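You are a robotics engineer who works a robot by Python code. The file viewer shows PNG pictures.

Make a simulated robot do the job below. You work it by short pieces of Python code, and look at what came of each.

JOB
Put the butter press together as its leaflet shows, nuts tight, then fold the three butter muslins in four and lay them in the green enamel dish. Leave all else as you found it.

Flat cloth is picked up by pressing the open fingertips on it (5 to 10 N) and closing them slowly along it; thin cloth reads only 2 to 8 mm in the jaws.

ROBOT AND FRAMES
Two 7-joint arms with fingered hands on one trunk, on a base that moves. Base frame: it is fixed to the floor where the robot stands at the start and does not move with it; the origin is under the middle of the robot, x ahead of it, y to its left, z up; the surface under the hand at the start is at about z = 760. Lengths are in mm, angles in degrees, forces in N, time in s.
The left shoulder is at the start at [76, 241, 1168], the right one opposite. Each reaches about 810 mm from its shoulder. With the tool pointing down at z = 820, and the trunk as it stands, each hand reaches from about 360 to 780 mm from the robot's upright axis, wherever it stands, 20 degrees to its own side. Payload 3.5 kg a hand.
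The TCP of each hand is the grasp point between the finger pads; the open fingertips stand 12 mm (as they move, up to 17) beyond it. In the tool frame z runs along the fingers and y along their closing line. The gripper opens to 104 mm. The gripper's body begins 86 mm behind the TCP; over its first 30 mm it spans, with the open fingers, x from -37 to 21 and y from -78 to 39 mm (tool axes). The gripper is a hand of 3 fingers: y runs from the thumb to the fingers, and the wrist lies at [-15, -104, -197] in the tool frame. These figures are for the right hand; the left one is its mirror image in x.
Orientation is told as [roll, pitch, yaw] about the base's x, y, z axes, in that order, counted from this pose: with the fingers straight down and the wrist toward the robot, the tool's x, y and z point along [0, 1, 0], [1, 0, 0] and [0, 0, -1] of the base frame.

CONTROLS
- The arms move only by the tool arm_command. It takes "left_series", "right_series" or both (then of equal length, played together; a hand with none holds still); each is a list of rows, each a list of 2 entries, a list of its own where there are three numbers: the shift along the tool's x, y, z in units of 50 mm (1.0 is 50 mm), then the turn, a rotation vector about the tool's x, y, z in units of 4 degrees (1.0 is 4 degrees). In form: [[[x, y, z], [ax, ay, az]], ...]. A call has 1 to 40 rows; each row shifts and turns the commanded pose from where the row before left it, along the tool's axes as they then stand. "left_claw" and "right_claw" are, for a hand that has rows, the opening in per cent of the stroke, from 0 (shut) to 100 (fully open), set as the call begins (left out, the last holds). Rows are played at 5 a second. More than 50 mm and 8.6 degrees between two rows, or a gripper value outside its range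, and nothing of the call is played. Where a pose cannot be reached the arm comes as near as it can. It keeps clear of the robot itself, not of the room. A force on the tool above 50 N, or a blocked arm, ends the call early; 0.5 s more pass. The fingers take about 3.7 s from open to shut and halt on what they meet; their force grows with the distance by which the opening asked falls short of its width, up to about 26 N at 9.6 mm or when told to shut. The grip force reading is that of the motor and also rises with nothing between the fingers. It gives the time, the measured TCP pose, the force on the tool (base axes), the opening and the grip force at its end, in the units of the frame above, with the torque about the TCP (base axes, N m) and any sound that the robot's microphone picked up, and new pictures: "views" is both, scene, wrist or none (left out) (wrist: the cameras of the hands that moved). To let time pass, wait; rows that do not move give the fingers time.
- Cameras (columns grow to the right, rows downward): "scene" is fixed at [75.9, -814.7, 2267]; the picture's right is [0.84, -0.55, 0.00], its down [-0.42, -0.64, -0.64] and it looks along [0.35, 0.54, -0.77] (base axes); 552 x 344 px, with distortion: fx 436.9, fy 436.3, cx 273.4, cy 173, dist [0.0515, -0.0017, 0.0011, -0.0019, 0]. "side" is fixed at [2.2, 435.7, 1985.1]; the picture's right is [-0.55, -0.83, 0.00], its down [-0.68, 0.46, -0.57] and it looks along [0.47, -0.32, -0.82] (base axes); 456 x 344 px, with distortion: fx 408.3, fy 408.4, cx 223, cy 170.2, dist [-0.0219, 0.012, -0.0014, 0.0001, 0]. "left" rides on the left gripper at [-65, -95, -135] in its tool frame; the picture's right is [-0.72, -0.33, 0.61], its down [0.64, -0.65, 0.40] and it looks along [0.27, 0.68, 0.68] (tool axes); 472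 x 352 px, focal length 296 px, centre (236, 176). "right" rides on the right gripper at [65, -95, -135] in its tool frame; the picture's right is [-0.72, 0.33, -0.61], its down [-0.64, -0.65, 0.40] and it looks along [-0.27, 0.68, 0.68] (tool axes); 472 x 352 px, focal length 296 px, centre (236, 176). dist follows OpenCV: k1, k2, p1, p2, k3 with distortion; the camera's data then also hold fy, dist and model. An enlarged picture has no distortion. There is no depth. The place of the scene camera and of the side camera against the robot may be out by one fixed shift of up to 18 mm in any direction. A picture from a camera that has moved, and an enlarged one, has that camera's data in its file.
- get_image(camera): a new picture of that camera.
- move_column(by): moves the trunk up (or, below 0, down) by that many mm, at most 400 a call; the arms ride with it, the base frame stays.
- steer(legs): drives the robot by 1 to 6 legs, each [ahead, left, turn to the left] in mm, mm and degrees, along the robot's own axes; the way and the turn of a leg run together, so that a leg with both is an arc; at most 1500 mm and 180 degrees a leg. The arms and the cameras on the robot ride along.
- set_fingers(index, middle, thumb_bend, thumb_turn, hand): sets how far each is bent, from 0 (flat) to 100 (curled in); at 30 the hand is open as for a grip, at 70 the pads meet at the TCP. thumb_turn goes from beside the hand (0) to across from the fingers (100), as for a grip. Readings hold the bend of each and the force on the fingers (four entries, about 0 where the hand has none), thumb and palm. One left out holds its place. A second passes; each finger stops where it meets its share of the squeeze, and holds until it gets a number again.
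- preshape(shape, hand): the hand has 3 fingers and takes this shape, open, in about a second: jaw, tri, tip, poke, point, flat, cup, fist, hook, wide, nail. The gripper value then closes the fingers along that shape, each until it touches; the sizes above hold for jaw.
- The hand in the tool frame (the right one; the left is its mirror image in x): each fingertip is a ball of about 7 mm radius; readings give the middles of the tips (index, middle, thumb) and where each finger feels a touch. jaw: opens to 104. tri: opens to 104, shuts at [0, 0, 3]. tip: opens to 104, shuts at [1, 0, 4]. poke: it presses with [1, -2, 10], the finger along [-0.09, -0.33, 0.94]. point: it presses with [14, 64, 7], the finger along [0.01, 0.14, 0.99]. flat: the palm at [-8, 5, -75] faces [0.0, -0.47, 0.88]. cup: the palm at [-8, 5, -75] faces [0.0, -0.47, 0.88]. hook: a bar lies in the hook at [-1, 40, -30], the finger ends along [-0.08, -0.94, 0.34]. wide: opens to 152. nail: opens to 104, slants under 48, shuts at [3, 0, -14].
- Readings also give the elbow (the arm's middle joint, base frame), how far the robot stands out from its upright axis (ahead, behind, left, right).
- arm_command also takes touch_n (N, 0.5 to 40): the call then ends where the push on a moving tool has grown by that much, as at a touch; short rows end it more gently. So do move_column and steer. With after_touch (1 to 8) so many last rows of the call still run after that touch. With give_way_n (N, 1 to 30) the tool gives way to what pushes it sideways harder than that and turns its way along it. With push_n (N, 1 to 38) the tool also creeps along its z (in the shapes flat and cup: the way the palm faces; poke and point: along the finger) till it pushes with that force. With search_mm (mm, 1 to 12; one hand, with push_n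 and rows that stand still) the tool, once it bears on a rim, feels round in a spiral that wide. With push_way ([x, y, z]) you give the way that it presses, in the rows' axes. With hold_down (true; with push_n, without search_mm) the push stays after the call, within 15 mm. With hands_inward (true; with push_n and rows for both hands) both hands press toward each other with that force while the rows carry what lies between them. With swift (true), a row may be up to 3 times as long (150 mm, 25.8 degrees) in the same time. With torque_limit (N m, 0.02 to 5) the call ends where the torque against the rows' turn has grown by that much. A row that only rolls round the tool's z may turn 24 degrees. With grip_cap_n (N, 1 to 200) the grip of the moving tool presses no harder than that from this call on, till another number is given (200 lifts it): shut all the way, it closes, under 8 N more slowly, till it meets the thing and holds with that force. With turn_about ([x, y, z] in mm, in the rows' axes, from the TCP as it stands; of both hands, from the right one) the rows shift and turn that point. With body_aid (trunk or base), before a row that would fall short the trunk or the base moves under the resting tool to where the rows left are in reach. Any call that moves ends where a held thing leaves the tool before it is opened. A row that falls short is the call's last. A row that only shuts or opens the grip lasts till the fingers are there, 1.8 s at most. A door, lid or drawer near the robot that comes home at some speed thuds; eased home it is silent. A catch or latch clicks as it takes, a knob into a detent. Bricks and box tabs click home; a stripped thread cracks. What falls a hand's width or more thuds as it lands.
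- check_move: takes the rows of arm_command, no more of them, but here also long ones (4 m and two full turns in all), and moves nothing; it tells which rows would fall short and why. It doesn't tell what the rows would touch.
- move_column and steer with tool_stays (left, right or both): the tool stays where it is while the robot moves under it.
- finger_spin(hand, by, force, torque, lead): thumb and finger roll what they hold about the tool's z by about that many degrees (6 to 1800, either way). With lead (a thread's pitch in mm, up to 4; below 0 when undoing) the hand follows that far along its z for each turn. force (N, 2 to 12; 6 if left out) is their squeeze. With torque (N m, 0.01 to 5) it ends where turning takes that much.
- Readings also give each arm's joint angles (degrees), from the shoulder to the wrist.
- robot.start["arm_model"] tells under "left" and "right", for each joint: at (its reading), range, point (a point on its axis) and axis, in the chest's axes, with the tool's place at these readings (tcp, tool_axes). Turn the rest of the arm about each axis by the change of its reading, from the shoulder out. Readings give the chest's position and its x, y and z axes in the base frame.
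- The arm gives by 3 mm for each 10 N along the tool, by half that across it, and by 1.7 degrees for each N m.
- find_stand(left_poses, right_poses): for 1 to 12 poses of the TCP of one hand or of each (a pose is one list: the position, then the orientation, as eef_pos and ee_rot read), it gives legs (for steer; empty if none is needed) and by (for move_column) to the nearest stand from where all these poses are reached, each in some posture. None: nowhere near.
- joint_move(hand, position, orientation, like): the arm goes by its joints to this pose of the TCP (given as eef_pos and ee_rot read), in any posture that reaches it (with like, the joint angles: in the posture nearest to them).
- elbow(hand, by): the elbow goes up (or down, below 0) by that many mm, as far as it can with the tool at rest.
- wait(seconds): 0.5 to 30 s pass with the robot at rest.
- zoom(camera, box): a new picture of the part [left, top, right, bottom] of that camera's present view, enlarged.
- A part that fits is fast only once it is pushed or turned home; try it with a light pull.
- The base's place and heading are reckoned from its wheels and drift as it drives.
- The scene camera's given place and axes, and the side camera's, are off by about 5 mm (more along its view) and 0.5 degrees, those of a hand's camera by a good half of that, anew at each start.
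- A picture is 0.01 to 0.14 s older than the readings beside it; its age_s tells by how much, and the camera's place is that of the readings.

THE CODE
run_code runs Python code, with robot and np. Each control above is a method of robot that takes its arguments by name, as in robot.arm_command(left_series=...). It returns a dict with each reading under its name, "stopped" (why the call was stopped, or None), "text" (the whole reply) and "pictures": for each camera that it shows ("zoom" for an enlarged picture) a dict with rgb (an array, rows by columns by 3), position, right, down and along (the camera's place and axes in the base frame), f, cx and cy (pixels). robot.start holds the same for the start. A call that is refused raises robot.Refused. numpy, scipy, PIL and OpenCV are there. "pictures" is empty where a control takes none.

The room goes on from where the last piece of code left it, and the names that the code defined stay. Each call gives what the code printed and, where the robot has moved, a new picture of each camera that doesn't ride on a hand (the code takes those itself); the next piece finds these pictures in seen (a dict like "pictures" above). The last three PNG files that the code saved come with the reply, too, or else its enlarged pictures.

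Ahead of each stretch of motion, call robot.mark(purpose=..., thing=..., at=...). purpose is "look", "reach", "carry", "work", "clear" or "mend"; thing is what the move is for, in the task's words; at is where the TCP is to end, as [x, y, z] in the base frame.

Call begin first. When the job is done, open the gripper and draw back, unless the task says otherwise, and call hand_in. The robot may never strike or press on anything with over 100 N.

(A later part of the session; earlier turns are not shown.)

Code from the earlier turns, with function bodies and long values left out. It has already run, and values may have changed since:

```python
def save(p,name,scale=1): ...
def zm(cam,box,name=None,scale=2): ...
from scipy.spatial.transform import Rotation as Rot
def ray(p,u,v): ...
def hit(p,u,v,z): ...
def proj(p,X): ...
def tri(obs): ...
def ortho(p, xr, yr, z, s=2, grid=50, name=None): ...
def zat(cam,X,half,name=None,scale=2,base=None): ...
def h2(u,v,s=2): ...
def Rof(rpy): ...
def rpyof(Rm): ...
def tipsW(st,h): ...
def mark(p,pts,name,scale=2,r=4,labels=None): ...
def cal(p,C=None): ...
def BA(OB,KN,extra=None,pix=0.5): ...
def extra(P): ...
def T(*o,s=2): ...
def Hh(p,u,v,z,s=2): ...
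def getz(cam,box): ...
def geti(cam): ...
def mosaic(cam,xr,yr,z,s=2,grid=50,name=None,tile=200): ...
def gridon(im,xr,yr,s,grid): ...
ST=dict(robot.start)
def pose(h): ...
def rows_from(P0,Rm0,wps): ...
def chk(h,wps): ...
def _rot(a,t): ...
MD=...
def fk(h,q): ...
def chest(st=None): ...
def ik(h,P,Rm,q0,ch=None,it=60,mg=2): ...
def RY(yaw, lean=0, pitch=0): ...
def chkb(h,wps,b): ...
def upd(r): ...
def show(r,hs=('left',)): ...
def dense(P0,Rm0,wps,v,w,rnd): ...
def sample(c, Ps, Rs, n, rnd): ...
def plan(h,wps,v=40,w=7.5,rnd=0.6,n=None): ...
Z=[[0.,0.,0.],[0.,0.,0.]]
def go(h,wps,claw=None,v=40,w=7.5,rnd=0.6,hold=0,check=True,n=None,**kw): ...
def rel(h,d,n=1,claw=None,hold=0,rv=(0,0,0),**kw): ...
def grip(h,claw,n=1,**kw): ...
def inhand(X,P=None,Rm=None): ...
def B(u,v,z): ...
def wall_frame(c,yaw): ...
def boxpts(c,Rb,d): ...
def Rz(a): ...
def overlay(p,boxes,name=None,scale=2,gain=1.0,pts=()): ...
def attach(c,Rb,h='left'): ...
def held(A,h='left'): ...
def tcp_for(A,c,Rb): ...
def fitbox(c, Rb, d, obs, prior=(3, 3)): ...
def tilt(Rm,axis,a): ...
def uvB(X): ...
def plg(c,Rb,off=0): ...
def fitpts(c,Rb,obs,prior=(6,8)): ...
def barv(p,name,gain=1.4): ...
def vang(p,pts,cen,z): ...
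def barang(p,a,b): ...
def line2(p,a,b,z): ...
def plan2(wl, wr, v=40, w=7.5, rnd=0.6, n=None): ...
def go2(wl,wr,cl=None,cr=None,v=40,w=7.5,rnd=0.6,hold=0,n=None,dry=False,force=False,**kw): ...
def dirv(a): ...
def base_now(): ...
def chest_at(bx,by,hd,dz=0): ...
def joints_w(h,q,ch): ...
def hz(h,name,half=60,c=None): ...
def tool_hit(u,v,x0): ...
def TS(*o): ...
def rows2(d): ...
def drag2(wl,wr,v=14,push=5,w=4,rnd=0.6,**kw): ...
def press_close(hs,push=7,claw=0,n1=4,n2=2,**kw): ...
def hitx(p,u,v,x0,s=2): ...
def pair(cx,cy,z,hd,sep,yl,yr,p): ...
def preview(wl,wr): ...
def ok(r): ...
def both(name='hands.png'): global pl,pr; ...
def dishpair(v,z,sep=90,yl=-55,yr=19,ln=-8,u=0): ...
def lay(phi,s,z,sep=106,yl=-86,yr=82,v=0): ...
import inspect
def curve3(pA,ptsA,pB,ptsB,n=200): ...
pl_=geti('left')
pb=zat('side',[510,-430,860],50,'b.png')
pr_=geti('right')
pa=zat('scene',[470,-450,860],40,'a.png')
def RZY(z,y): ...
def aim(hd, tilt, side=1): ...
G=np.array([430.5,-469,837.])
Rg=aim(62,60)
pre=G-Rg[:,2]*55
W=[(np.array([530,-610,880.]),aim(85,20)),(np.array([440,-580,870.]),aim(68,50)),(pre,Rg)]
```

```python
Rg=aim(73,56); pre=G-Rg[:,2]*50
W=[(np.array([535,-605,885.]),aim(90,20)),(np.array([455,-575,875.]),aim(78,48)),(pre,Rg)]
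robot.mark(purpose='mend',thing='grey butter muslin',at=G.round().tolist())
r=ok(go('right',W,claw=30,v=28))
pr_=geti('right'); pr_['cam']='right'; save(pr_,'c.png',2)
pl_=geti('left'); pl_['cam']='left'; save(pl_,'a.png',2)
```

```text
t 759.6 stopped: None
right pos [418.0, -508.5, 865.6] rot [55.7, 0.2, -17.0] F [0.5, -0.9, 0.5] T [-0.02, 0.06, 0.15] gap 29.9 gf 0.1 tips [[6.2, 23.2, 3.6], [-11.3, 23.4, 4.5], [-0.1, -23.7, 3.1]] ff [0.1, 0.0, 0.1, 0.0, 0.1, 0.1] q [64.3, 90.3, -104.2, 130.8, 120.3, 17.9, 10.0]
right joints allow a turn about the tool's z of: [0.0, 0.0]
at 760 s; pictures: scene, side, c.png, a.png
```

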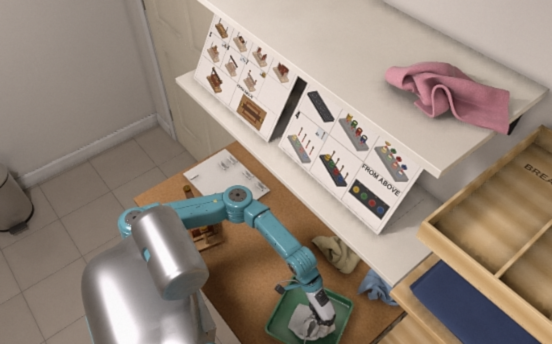

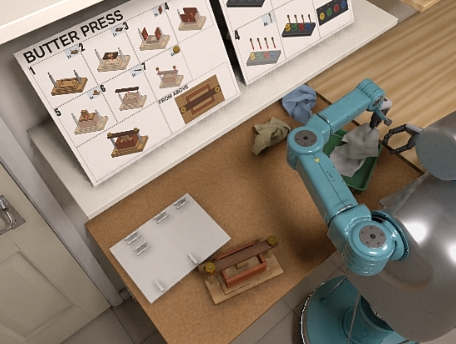

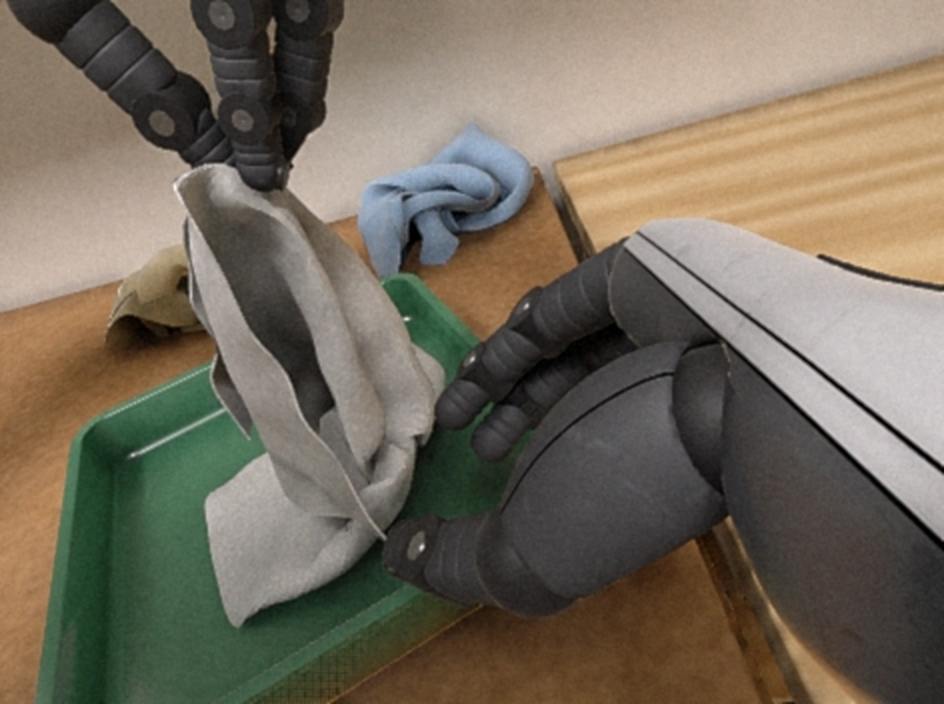

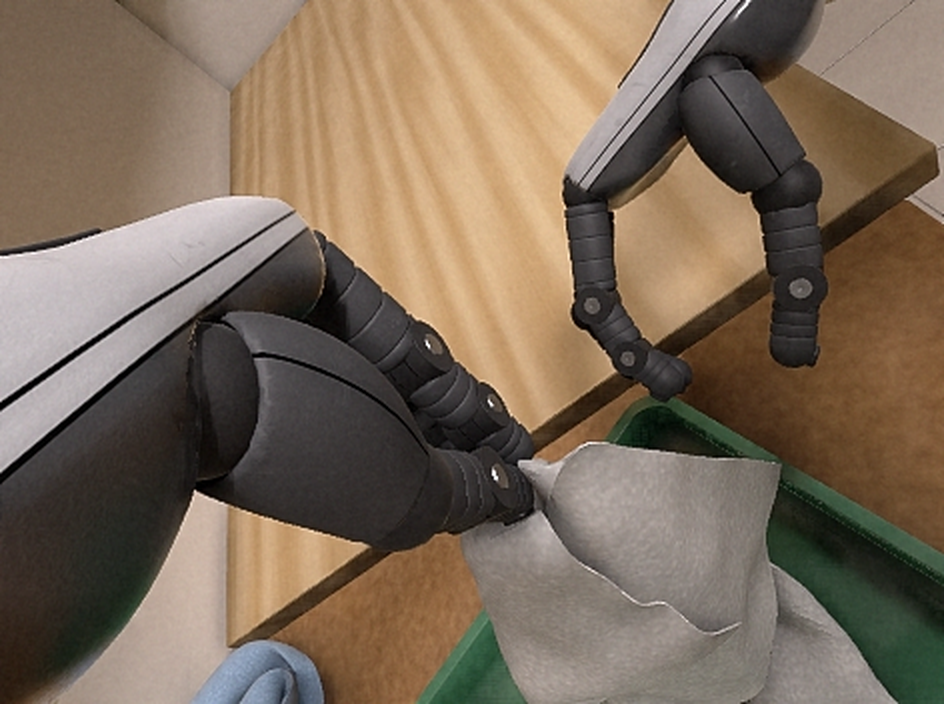

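```python
print('c1',TS((pl_,781,463),(pr_,386,540)))
print('c2',TS((pl_,740,625),(pr_,249,441)))
print('edge1'); curve3(pr_,[(355,492),(325,445),(300,410),(285,375),(250,330)],pl_,[(605,443),(650,452),(700,458),(740,459),(781,463)])
print('long'); curve3(pr_,[(355,518),(310,513),(285,490),(262,445)],pl_,[(781,463),(768,510),(770,560),(778,610),(775,660),(762,700)])
```

```text
c1 (array([ 421.8, -475.2,  829.8]), array([0.5, 0.5]))
c2 (array([ 457.1, -422. ,  854. ]), array([0.2, 0.2]))
edge1
(355, 492) -> [756. 461.] [ 427.  -471.5  851.8] 0.0
(325, 445) -> [733. 459.] [ 431.4 -468.   871.3] 0.0
(300, 410) -> [717. 458.] [ 434.1 -464.9  885.3] 0.0
(285, 375) -> [694. 457.] [ 438.5 -463.8  896.5] 0.1
(250, 330) -> [673. 455.] [ 440.6 -460.1  913.4] 0.1
long
(355, 518) -> [770. 502.] [ 432.  -462.3  831.4] 0.0
(310, 513) -> [763. 698.] [ 479.3 -406.9  777.8] 0.0
(285, 490) -> [774. 584.] [ 443.8 -433.7  838.1] 0.0
(262, 445) -> [768. 510.] [ 429.8 -447.3  875.6] 1.4
at 760 s; pictures: none, as the robot has not moved
```

```python
G=np.array([432,-462.5,848.5])
r=ok(go('right',[(G-Rg[:,2]*22,Rg),(G,Rg)],v=14))
r=upd(robot.arm_command(right_series=[Z]*3,right_claw=0.)); show(r,('right',))
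pr_=hz('right','c.png',110); pl_=geti('left'); pl_['cam']='left'; save(pl_,'a.png',2)
```

```text
t 761.3 stopped: None
right pos [432.2, -462.5, 848.5] rot [56.2, 0.1, -16.9] F [-0.3, -1.3, -0.3] T [0.07, -0.07, 0.13] gap 29.9 gf 0.1 tips [[6.2, 23.2, 3.6], [-11.3, 23.4, 4.5], [-0.1, -23.7, 3.1]] ff [0.0, 0.0, 0.0, 0.1, 0.0, 0.0] q [67.6, 79.8, -109.9, 130.6, 133.4, 26.9, -2.9]
right joints allow a turn about the tool's z of: [10.0, -320.0]
t 763.4 stopped: None
right pos [432.6, -462.7, 849.1] rot [56.2, 0.1, -17.0] F [0.6, -1.7, 2.0] T [0.08, -0.03, 0.1] gap 0.0 gf 25.8 tips [[7.3, 1.1, 3.8], [-10.6, -0.3, 4.5], [-2.6, -7.8, 4.7]] ff [0.1, 0.1, 0.1, 0.0, 0.0, 0.1] q [67.6, 79.9, -109.8, 130.6, 133.4, 26.9, -2.9]
left_mean force: [0.25, 0.09, -0.31] | right_mean force: [-0.29, -1.3, -0.14] | right joints allow a turn about the tool's z of: [10.0, -320.0]
at 764 s; pictures: scene, side, c.png, a.png
```

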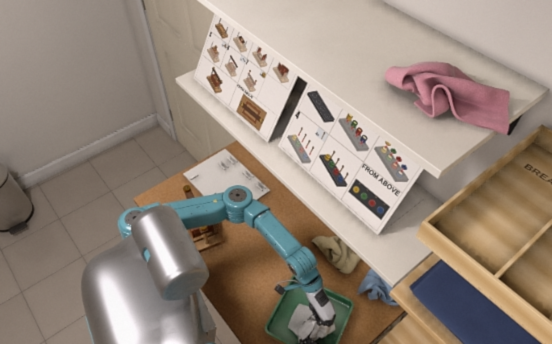

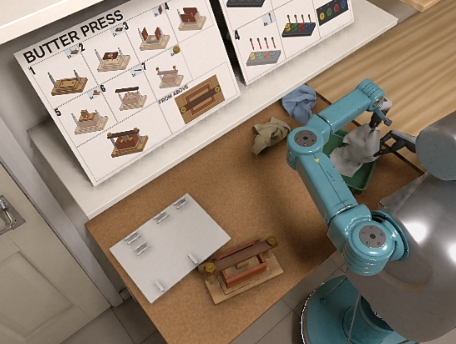

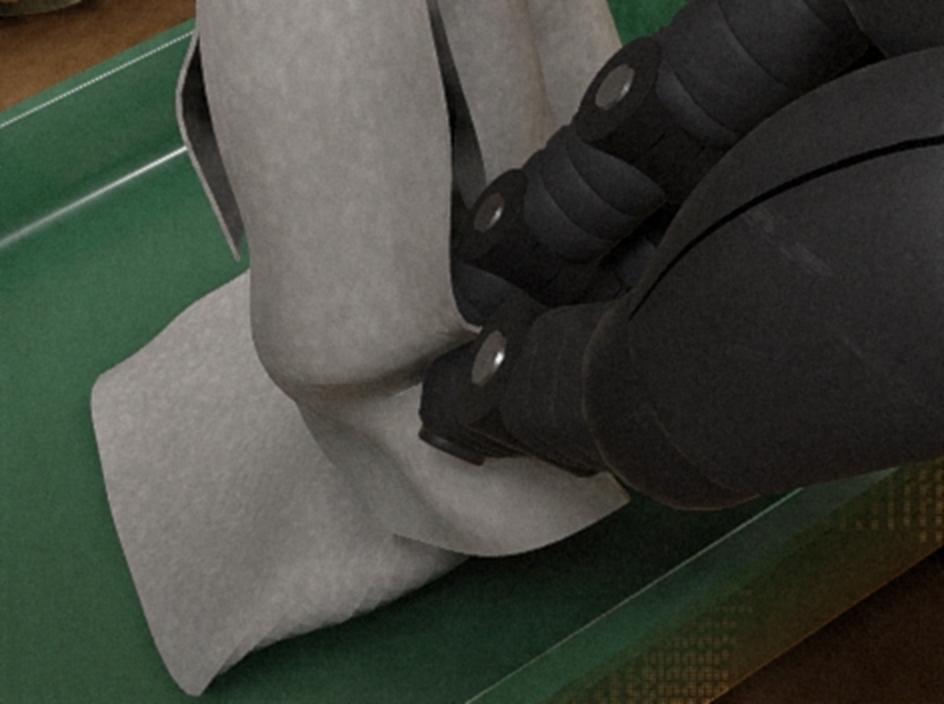

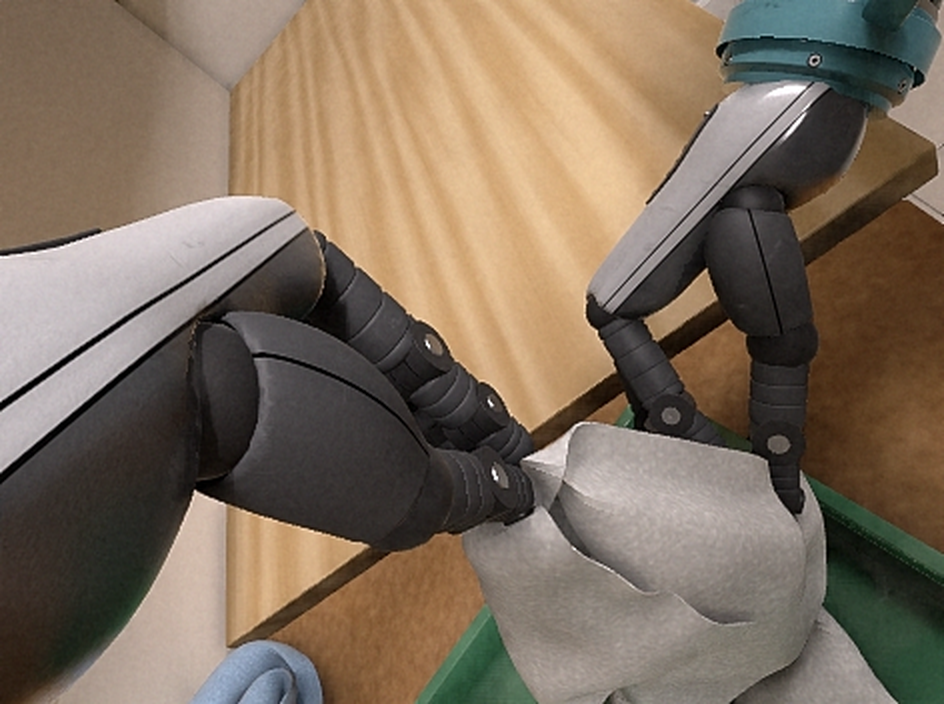

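```python
Pl,Rl=pose('left'); Pr,Rr=pose('right')
robot.mark(purpose='mend',thing='grey butter muslin',at=[475,-380,1115])
r=upd(robot.arm_command(left_series=[Z]*2,left_claw=22.)); show(r,('left',))
wl=[(Pl+[0,25,25],Rl),(np.array([470,-320,985.]),RY(-55)),(np.array([465,-230,950.]),aim(-80,25,-1)),(np.array([460,-200,900.]),aim(-80,50,-1))]
wr=[(Pr+[0,-5,3],Rr),(np.array([440,-470,900.]),aim(78,45)),(np.array([465,-425,1020.]),aim(88,18)),(np.array([475,-380,1115.]),RY(0))]
preview(wl,wr)
r=go2(wl,wr,cl=32,v=26,dry=True)
```

```text
t 764.9 stopped: None
left pos [481.6, -464.7, 950.1] rot [-0.2, -0.3, -79.8] F [0.2, 0.1, -0.2] T [0.0, 0.03, -0.02] gap 25.0 gf 0.1 tips [[-6.2, 19.7, 4.1], [11.0, 19.1, 5.0], [0.4, -19.8, 2.7]] ff [0.0, 0.0, 0.0, 0.0, 0.0, 0.0] q [95.0, -5.2, -87.2, 77.8, 80.5, -55.1, 7.8]
left_mean force: [-0.33, 0.0, -0.82] | right_mean force: [-0.16, -1.39, 0.7] | left joints allow a turn about the tool's z of: [50.0, -80.0]
left [ 481. -440.  974.] [ 97.  -0. -85.  84.  82. -57.   9.] 0.0 0.0 [[437.0, -57.0, 1152.0], [478.0, -333.0, 1171.0]]
left [ 470. -320.  985.] [102.  21. -89. 116.  66. -65.  49.] 0.0 0.0 [[434.0, 54.0, 1176.0], [422.0, -226.0, 1182.0]]
left [ 465. -230.  950.] [ 87.  34. -87. 140.  36. -93. 124.] 0.0 0.0 [[406.0, 120.0, 1103.0], [345.0, -153.0, 1122.0]]
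left [ 460. -200.  900.] [ 65.  57. -92. 142.  -2. -58. 137.] 0.0 0.0 [[308.0, 217.0, 1051.0], [329.0, -60.0, 1015.0]]
right [ 433. -468.  852.] [  68.   81. -109.  131.  133.   26.   -2.] 0.1 0.0 [[150.0, -786.0, 1114.0], [282.0, -602.0, 950.0]]
right [ 440. -470.  900.] [ 114.   82. -145.  137.  162.   24.  -30.] 7.4 3.9 [[155.0, -789.0, 1152.0], [300.0, -597.0, 1009.0]]
right [ 465. -425. 1020.] [ 126.   69. -145.  142.  162.   35.  -38.] 51.7 30.0 [[214.0, -772.0, 1195.0], [327.0, -550.0, 1067.0]]
right [ 475. -380. 1115.] [ 143.   65. -145.  142.  162.   25.  -40.] 52.8 51.7 [[214.0, -762.0, 1242.0], [348.0, -540.0, 1138.0]]
CHECK: ['right hand would fall short: row 6, 7, 8, 9, 10, 11, 12, 13, 14, 15, 16, 17, 18, 19, 20, 21 (row 6: joint 5 at its end (1 is at the shoulder); short by 5.0 mm and 1.0 degrees; the last pose is in reach with the trunk moved by -100.0 mm; with body_aid the robot looks for a place from which the rows are in reach)']
at 765 s; pictures: scene, side
```

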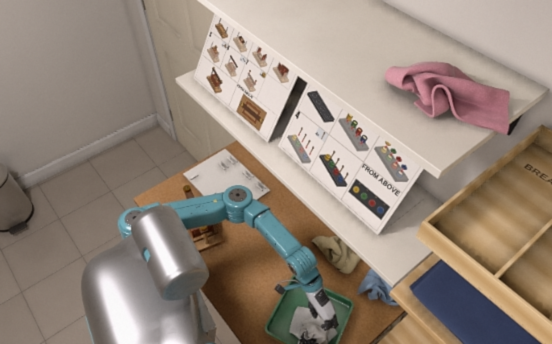

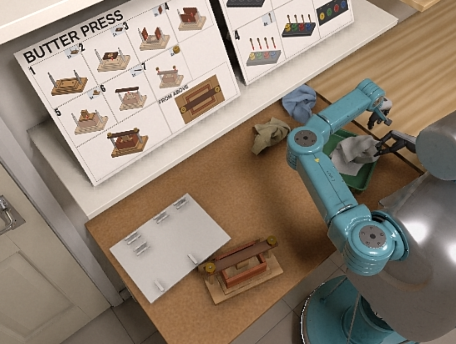

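```python
print(MD['right']['rg'],MD['left']['rg'])
def fkw(h,q,ch=None):
    cp,cR=ch or chest(); p,Rr,_,_=fk(h,q); return cp+cR@p,cR@Rr
def jway(h,qs,n=6):
    q0=np.array(ST[h+'_joint angles'],float); out=[]; P0,R0=pose(h); Pf,Rf=fkw(h,q0); d=P0-Pf
    for q1 in qs:
        for t in np.linspace(0,1,n+1)[1:]:
            P_,R_=fkw(h,q0+(np.array(q1)-q0)*t); out.append((P_+d,R_))
        q0=np.array(q1,float)
    return out
def sols(h,P,Rm,N=40,ch=None,seed=0):
    rs=np.random.RandomState(seed); rg=MD[h]['rg']; L=[]
    for k in range(N):
        q,e,er,el=ik(h,P,Rm,rg[:,0]+rs.rand(7)*(rg[:,1]-rg[:,0]),ch)
        if e<1 and er<1: L.append((np.min(np.minimum(q-rg[:,0],rg[:,1]-q)),q,el))
    return sorted(L,key=lambda k:-k[0])
for R_ in (RY(0),RY(0,-25),RY(20,-30,10)):
    print('--')
    for m,q,el in sols('right',[475,-380,1115],R_)[:6]: print(round(m),q.round(),el.round())
```

```text
[[ -66.  170.]
 [ -23.  147.]
 [-147.  147.]
 [   2.  144.]
 [-164.  164.]
 [-115.  115.]
 [-172.  172.]] [[ -66.  170.]
 [ -23.  147.]
 [-147.  147.]
 [   2.  144.]
 [-164.  164.]
 [-115.  115.]
 [-172.  172.]]
--
18 [121.  38. -80. 126. -99.  95. -97.] [ 334. -668. 1260.]
17 [ 117.   38.  -76.  126. -101.   98.  -97.] [ 341. -666. 1246.]
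10 [ 109.   35.  -67.  126.   76. -105.   81.] [ 355. -658. 1217.]
5 [-58. 142.  99. 126.  81. -95.  83.] [ 333. -668. 1262.]
4 [ 104.   33.  -61.  126. -107.  111. -101.] [ 365. -649. 1194.]
4 [-33. 143.  72. 126.  90. -74.  85.] [ 282. -659. 1343.]
--
12 [  96.   51.  -56.  132. -103.   85.  -96.] [ 307. -720. 1163.]
12 [  94.   50.  -53.  132. -104.   87.  -97.] [ 310. -717. 1155.]
12 [-22. 131.  52. 132.  91. -43.  89.] [ 222. -710. 1335.]
12 [129.  56. -94. 132.  84. -64.  88.] [ 264. -734. 1253.]
12 [-48. 124.  82. 132.  85. -62.  88.] [ 259. -733. 1262.]
10 [-13. 137.  41. 132.  95. -34.  88.] [ 206. -689. 1367.]
--
12 [-10. 133.  29. 132. 108. -14.  57.] [ 193. -706. 1355.]
12 [-28. 120.  53. 132.  93. -31.  65.] [ 213. -745. 1286.]
12 [ 67.  45. -27. 132.  76. -84.  59.] [ 300. -705. 1064.]
12 [ 73.  51. -35. 132.  78. -77.  61.] [ 287. -726. 1092.]
12 [  84.   58.  -49.  132.  -99.   67. -117.] [ 270. -745. 1131.]
12 [-24. 122.  48. 132.  95. -28.  65.] [ 210. -740. 1298.]
at 765 s; pictures: none, as the robot has not moved
```

```python
qt,e,er,el=ik('right',[478,-385,1115],RY(10,-28,5),[90,53,-55,130,85,-68,60]); print(qt.round(),e,er)
wr=jway('right',[qt],n=8)
for P_,R_ in wr: print(P_.round(),R_[:,2].round(2),R_[:,1].round(2))
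print(robot.check_move(right_series=plan('right',wr,26,7.5,0.6))['text'])
```

```text
[ 92.  57. -55. 132.  79. -73.  73.] 0.06106509117337804 0.012818037207972841
[ 441. -410.  905.] [ 0.1  0.9 -0.5] [ 1.  -0.1  0. ]
[ 436. -372.  951.] [-0.1  0.9 -0.4] [1.  0.1 0.1]
[ 426. -349.  984.] [-0.2  0.9 -0.5] [0.9 0.3 0.1]
[ 419. -338. 1008.] [-0.3  0.8 -0.5] [0.9 0.4 0.1]
[ 422. -339. 1027.] [-0.3  0.7 -0.7] [0.9 0.5 0. ]
[ 434. -348. 1047.] [-0.3  0.6 -0.8] [ 0.9  0.4 -0. ]
[ 455. -364. 1076.] [-0.2  0.5 -0.8] [0.9 0.3 0. ]
[ 478. -385. 1115.] [ 0.   0.5 -0.9] [1.  0.1 0.1]
right hand would fall short: row 11, 12, 13, 14, 15, 16 (row 11: the arm would meet the other arm; short by 11.0 mm and 4.0 degrees; the last pose is in reach with the trunk moved by -100.0 mm; with body_aid the robot looks for a place from which the rows are in reach)
right fingertips at the last pose, as now bent (base frame): [[478.0, -377.0, 1115.0], [481.0, -391.0, 1106.0], [472.0, -385.0, 1110.0]]
at 765 s; pictures: scene, side
```

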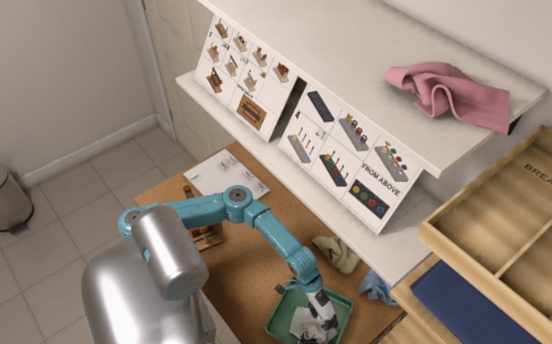

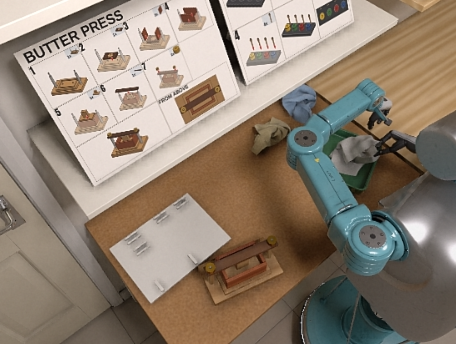

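```python
Pl,Rl=pose('left'); Pr,Rr=pose('right')
Lw=(np.array([505,-205,900.]),aim(-72,45,-1))
wl=[(Pl+[0,30,28],Rl),(np.array([485,-330,995.]),RY(-58)),(np.array([495,-250,985.]),RY(-35,-10,0))]+[None]*7
from scipy.spatial.transform import Slerp
sl=Slerp([0,1],Rot.from_matrix([wl[2][1],Lw[1]]))
for k,t in enumerate(np.linspace(0,1,8)[1:]): wl[3+k]=(wl[2][0]+(Lw[0]-wl[2][0])*t+np.array([0,25,0])*np.sin(np.pi*t),sl(t).as_matrix())
wr2=[(Pr,Rr),(Pr,Rr)]+wr
r=go2(wl,wr2,cl=32,v=28,dry=True)
preview([wl[2],wl[5],wl[-1]],None)
```

```text
ok 23 rows
left [ 495. -250.  985.] [107.  24. -93. 123.  58. -81.  68.] 0.0 0.0 [[428.0, 72.0, 1197.0], [398.0, -206.0, 1182.0]]
left [ 499. -206.  949.] [ 94.  43. -93. 135.  39. -73.  94.] 0.0 0.0 [[389.0, 159.0, 1136.0], [390.0, -120.0, 1124.0]]
left [ 505. -205.  900.] [ 69.  48. -90. 136.   6. -70. 136.] 0.1 0.0 [[342.0, 184.0, 1047.0], [359.0, -95.0, 1029.0]]
at 765 s; pictures: scene, side
```

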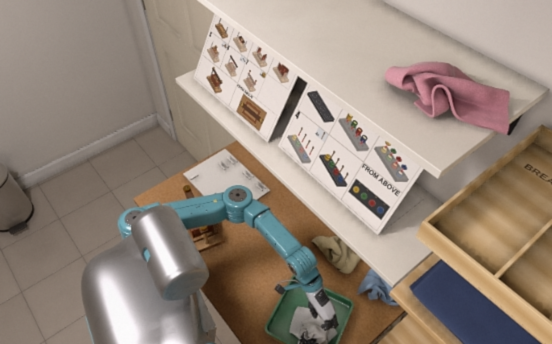

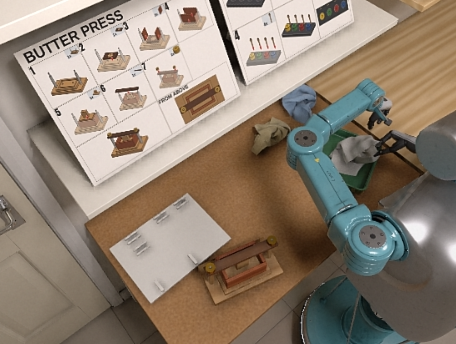

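```python
r=ok(go2(wl,wr2,cl=32,v=28,hold=3))
both()
pa=zat('scene',[480,-380,930],60,'a.png'); pa['cam']='scene'
pb=zat('side',[480,-380,930],70,'b.png'); pb['cam']='side'
```

```text
t 770.2 stopped: None
left pos [505.9, -205.1, 900.9] rot [-44.9, -0.3, 17.9] F [-1.6, -0.1, -0.2] T [0.03, -0.18, 0.16] gap 34.0 gf 0.0 tips [[-6.7, 23.8, 4.4], [11.1, 24.4, 3.8], [0.6, -25.3, 3.6]] ff [0.0, 0.0, 0.1, 0.0, 0.0, 0.0] q [66.0, 48.0, -86.4, 136.0, 6.3, -70.4, 133.2]
right pos [478.1, -383.9, 1114.6] rot [27.9, -4.7, 7.4] F [-0.2, -0.1, -0.4] T [0.01, -0.05, 0.02] gap 0.0 gf 25.9 tips [[6.2, 1.9, 2.7], [-10.2, 0.7, 3.8], [-1.9, -4.5, 4.2]] ff [0.0, 0.0, 0.0, 0.0, 0.0, 0.0] q [148.0, 58.2, -119.4, 132.2, 87.4, -42.3, 78.2]
left_mean force: [-1.52, -0.06, -0.29] | right_mean force: [-0.09, 0.04, -0.22] | left joints allow a turn about the tool's z of: [340.0, -80.0] | right joints allow a turn about the tool's z of: [150.0, -220.0]
elbows [337.0, 184.0, 1039.0] [225.0, -740.0, 1286.0]
at 773 s; pictures: scene, side, hands.png, a.png, b.png
```

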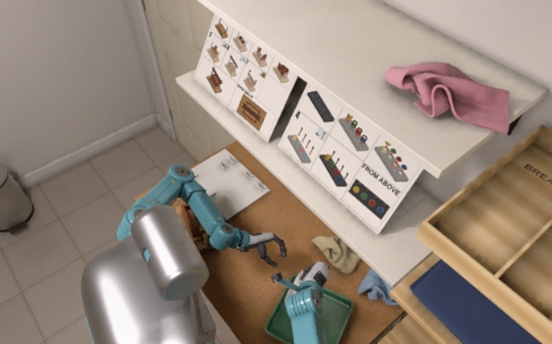

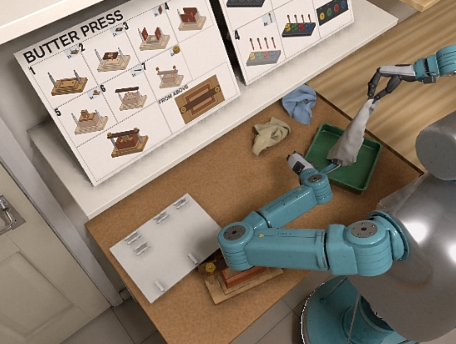

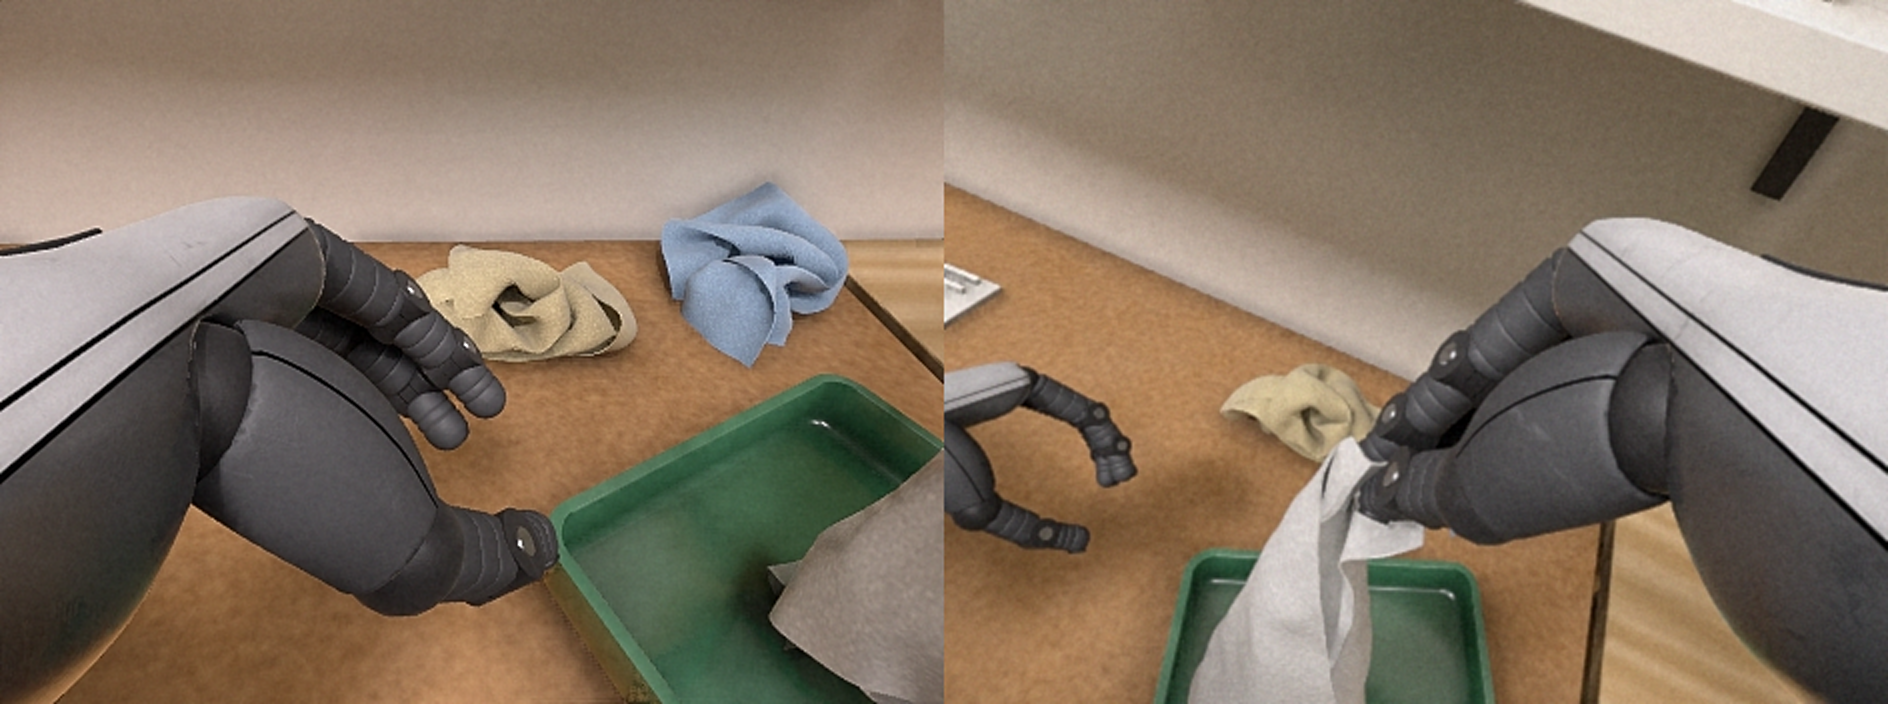

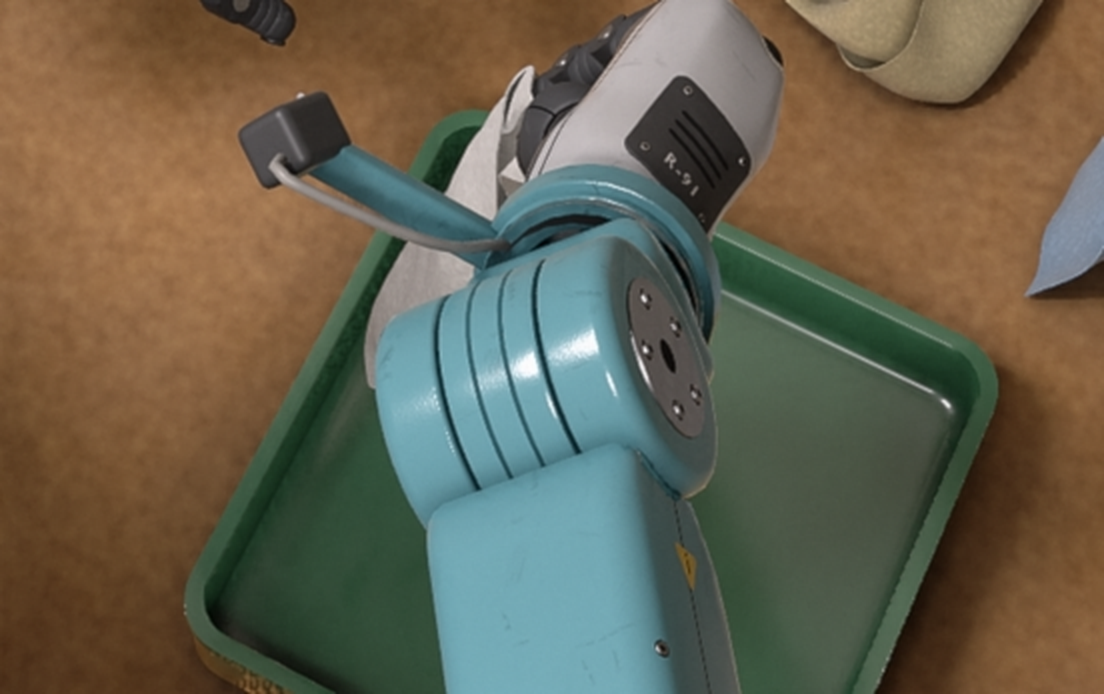

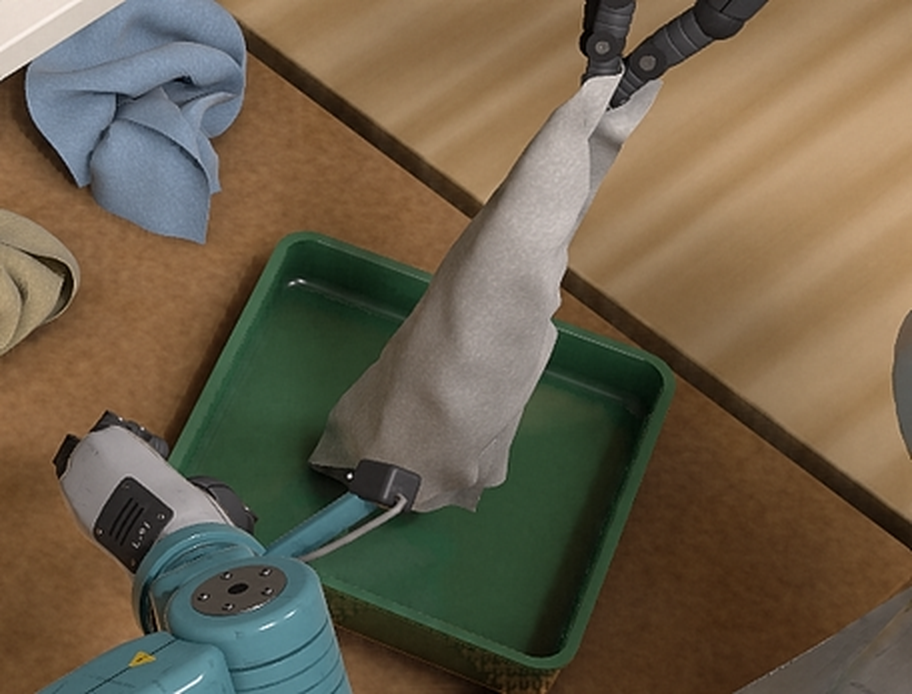

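```python
pb=zat('side',[465,-385,860],34,'b.png'); pb['cam']='side'
pr_=getz('right',[110,200,290,352]); pr_['cam']='right'; save(pr_,'a.png',2)
pl_=getz('left',[340,230,472,352]); pl_['cam']='left'; save(pl_,'c.png',2)
```

```text
at 773 s; pictures: b.png, a.png, c.png
```

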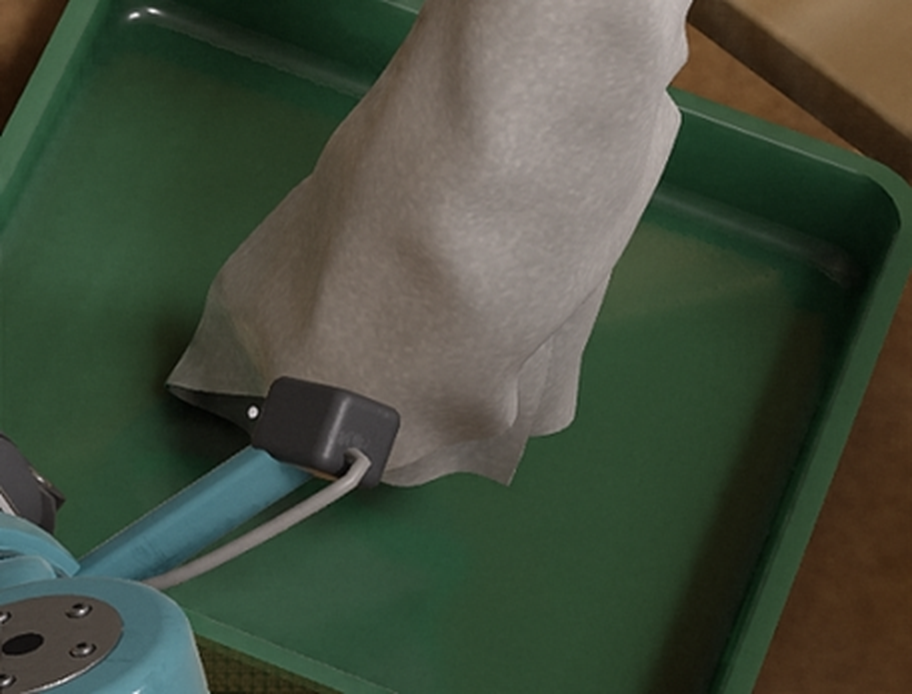

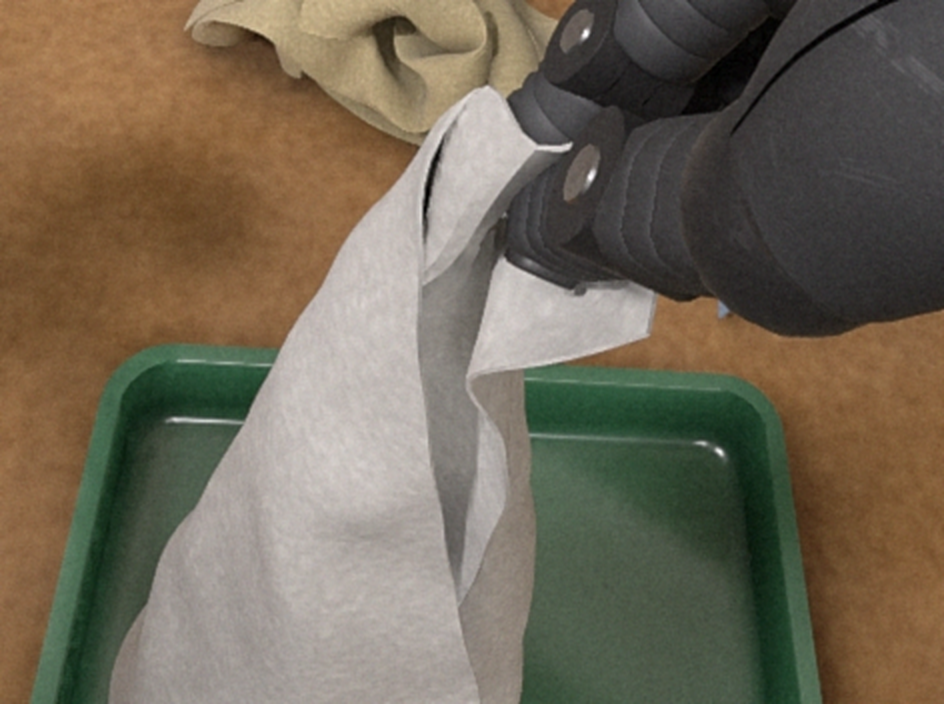

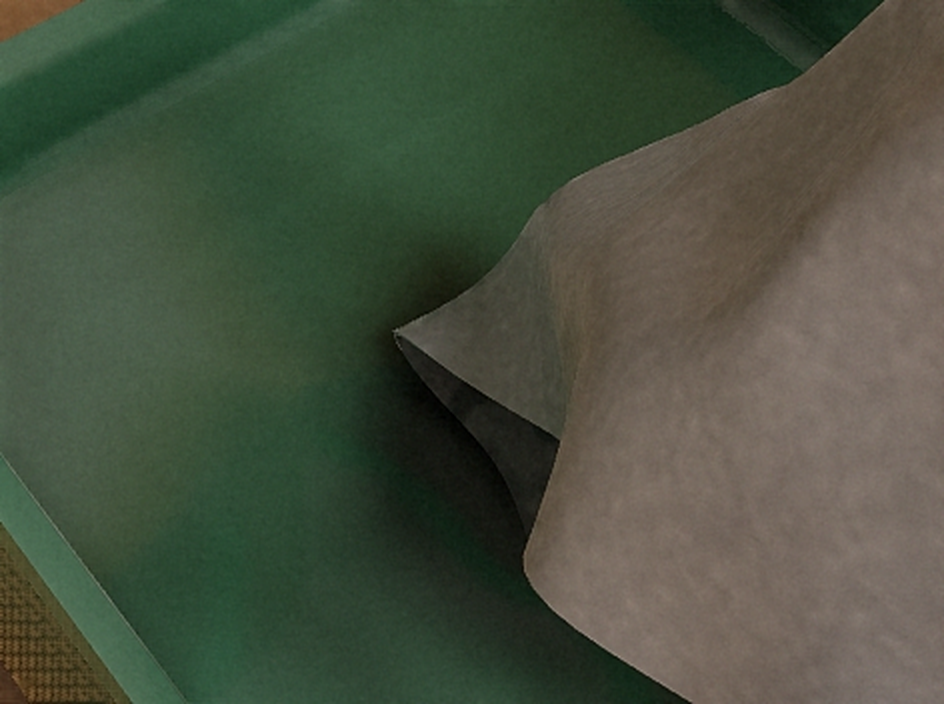

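```python
Pr,Rr=pose('right')
def spin(Rm,a): return Rm@Rot.from_euler('z',a,degrees=True).as_matrix()
for a in (60,90,110,130):
    R_=spin(Rr,a); q,e,er,el=ik('right',Pr+[0,0,10],R_,ST['right_joint angles']); print(a,q.round(),round(e,1),el.round(),'wrist',(Pr+R_@[-15,-104,-197]).round(),'cam',(Pr+R_@[65,-95,-135]).round(),'knuckle',(Pr+R_@[0,60,-100]).round())
print(robot.check_move(right_series=plan('right',[(Pr+[0,0,5],spin(Rr,55)),(Pr+[0,0,10],spin(Rr,110))],26,7.5,0.6))['text'])
```

```text
60 [ 155.   36. -118.  119.  109.  -72.  127.] 0.0 [ 260. -654. 1366.] wrist [ 399. -414. 1321.] cam [ 468. -347. 1288.] knuckle [ 514. -473. 1181.]
90 [ 153.   27. -120.  106.  125.  -84.  143.] 0.1 [ 282. -613. 1377.] wrist [ 445. -388. 1335.] cam [ 526. -357. 1283.] knuckle [ 486. -484. 1175.]
110 [ 151.   22. -123.   96.  136.  -90.  152.] 0.0 [ 297. -593. 1375.] wrist [ 481. -385. 1338.] cam [ 559. -377. 1272.] knuckle [ 465. -483. 1175.]
130 [ 148.   19. -126.   88.  146.  -96.  163.] 0.1 [ 310. -579. 1369.] wrist [ 517. -392. 1334.] cam [ 581. -407. 1257.] knuckle [ 446. -476. 1178.]
every row is in reach
right fingertips at the last pose, as now bent (base frame): [[484.0, -385.0, 1121.0], [468.0, -382.0, 1122.0], [477.0, -378.0, 1124.0]]
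at 773 s; pictures: scene, side
```

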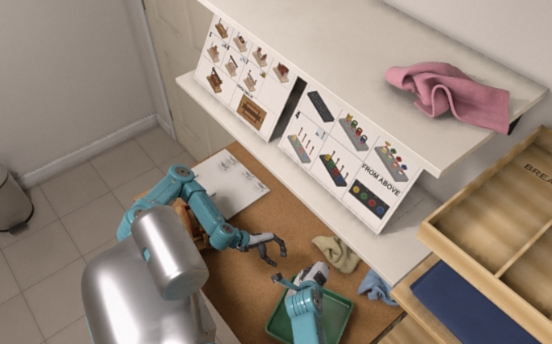

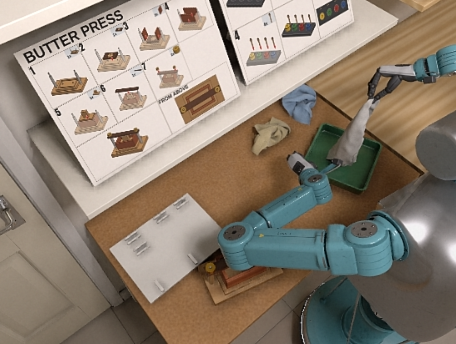

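```python
r=ok(go('right',[(Pr+[-22,0,6],spin(Rr,50)),(Pr+[-35,0,12],spin(Rr,100))],v=20,w=7,hold=4))
both()
pa=zat('scene',[445,-385,900],50,'a.png'); pa['cam']='scene'
pb=zat('side',[445,-385,930],60,'b.png'); pb['cam']='side'
```

```text
t 777.0 stopped: None
right pos [443.4, -384.3, 1126.4] rot [-0.3, 28.2, -91.4] F [0.5, 0.2, -0.3] T [-0.04, 0.03, 0.02] gap 0.0 gf 25.5 tips [[6.8, 0.6, 3.3], [-10.1, 0.4, 4.9], [-0.6, -5.2, 4.1]] ff [0.1, 0.0, 0.0, 0.1, 0.0, 0.0] q [151.0, 28.9, -115.0, 108.6, 129.4, -89.9, 154.3]
left_mean force: [-1.94, 0.18, 0.0] | right_mean force: [0.26, 0.0, -0.49] | right joints allow a turn about the tool's z of: [50.0, -330.0]
at 778 s; pictures: scene, side, hands.png, a.png, b.png
```

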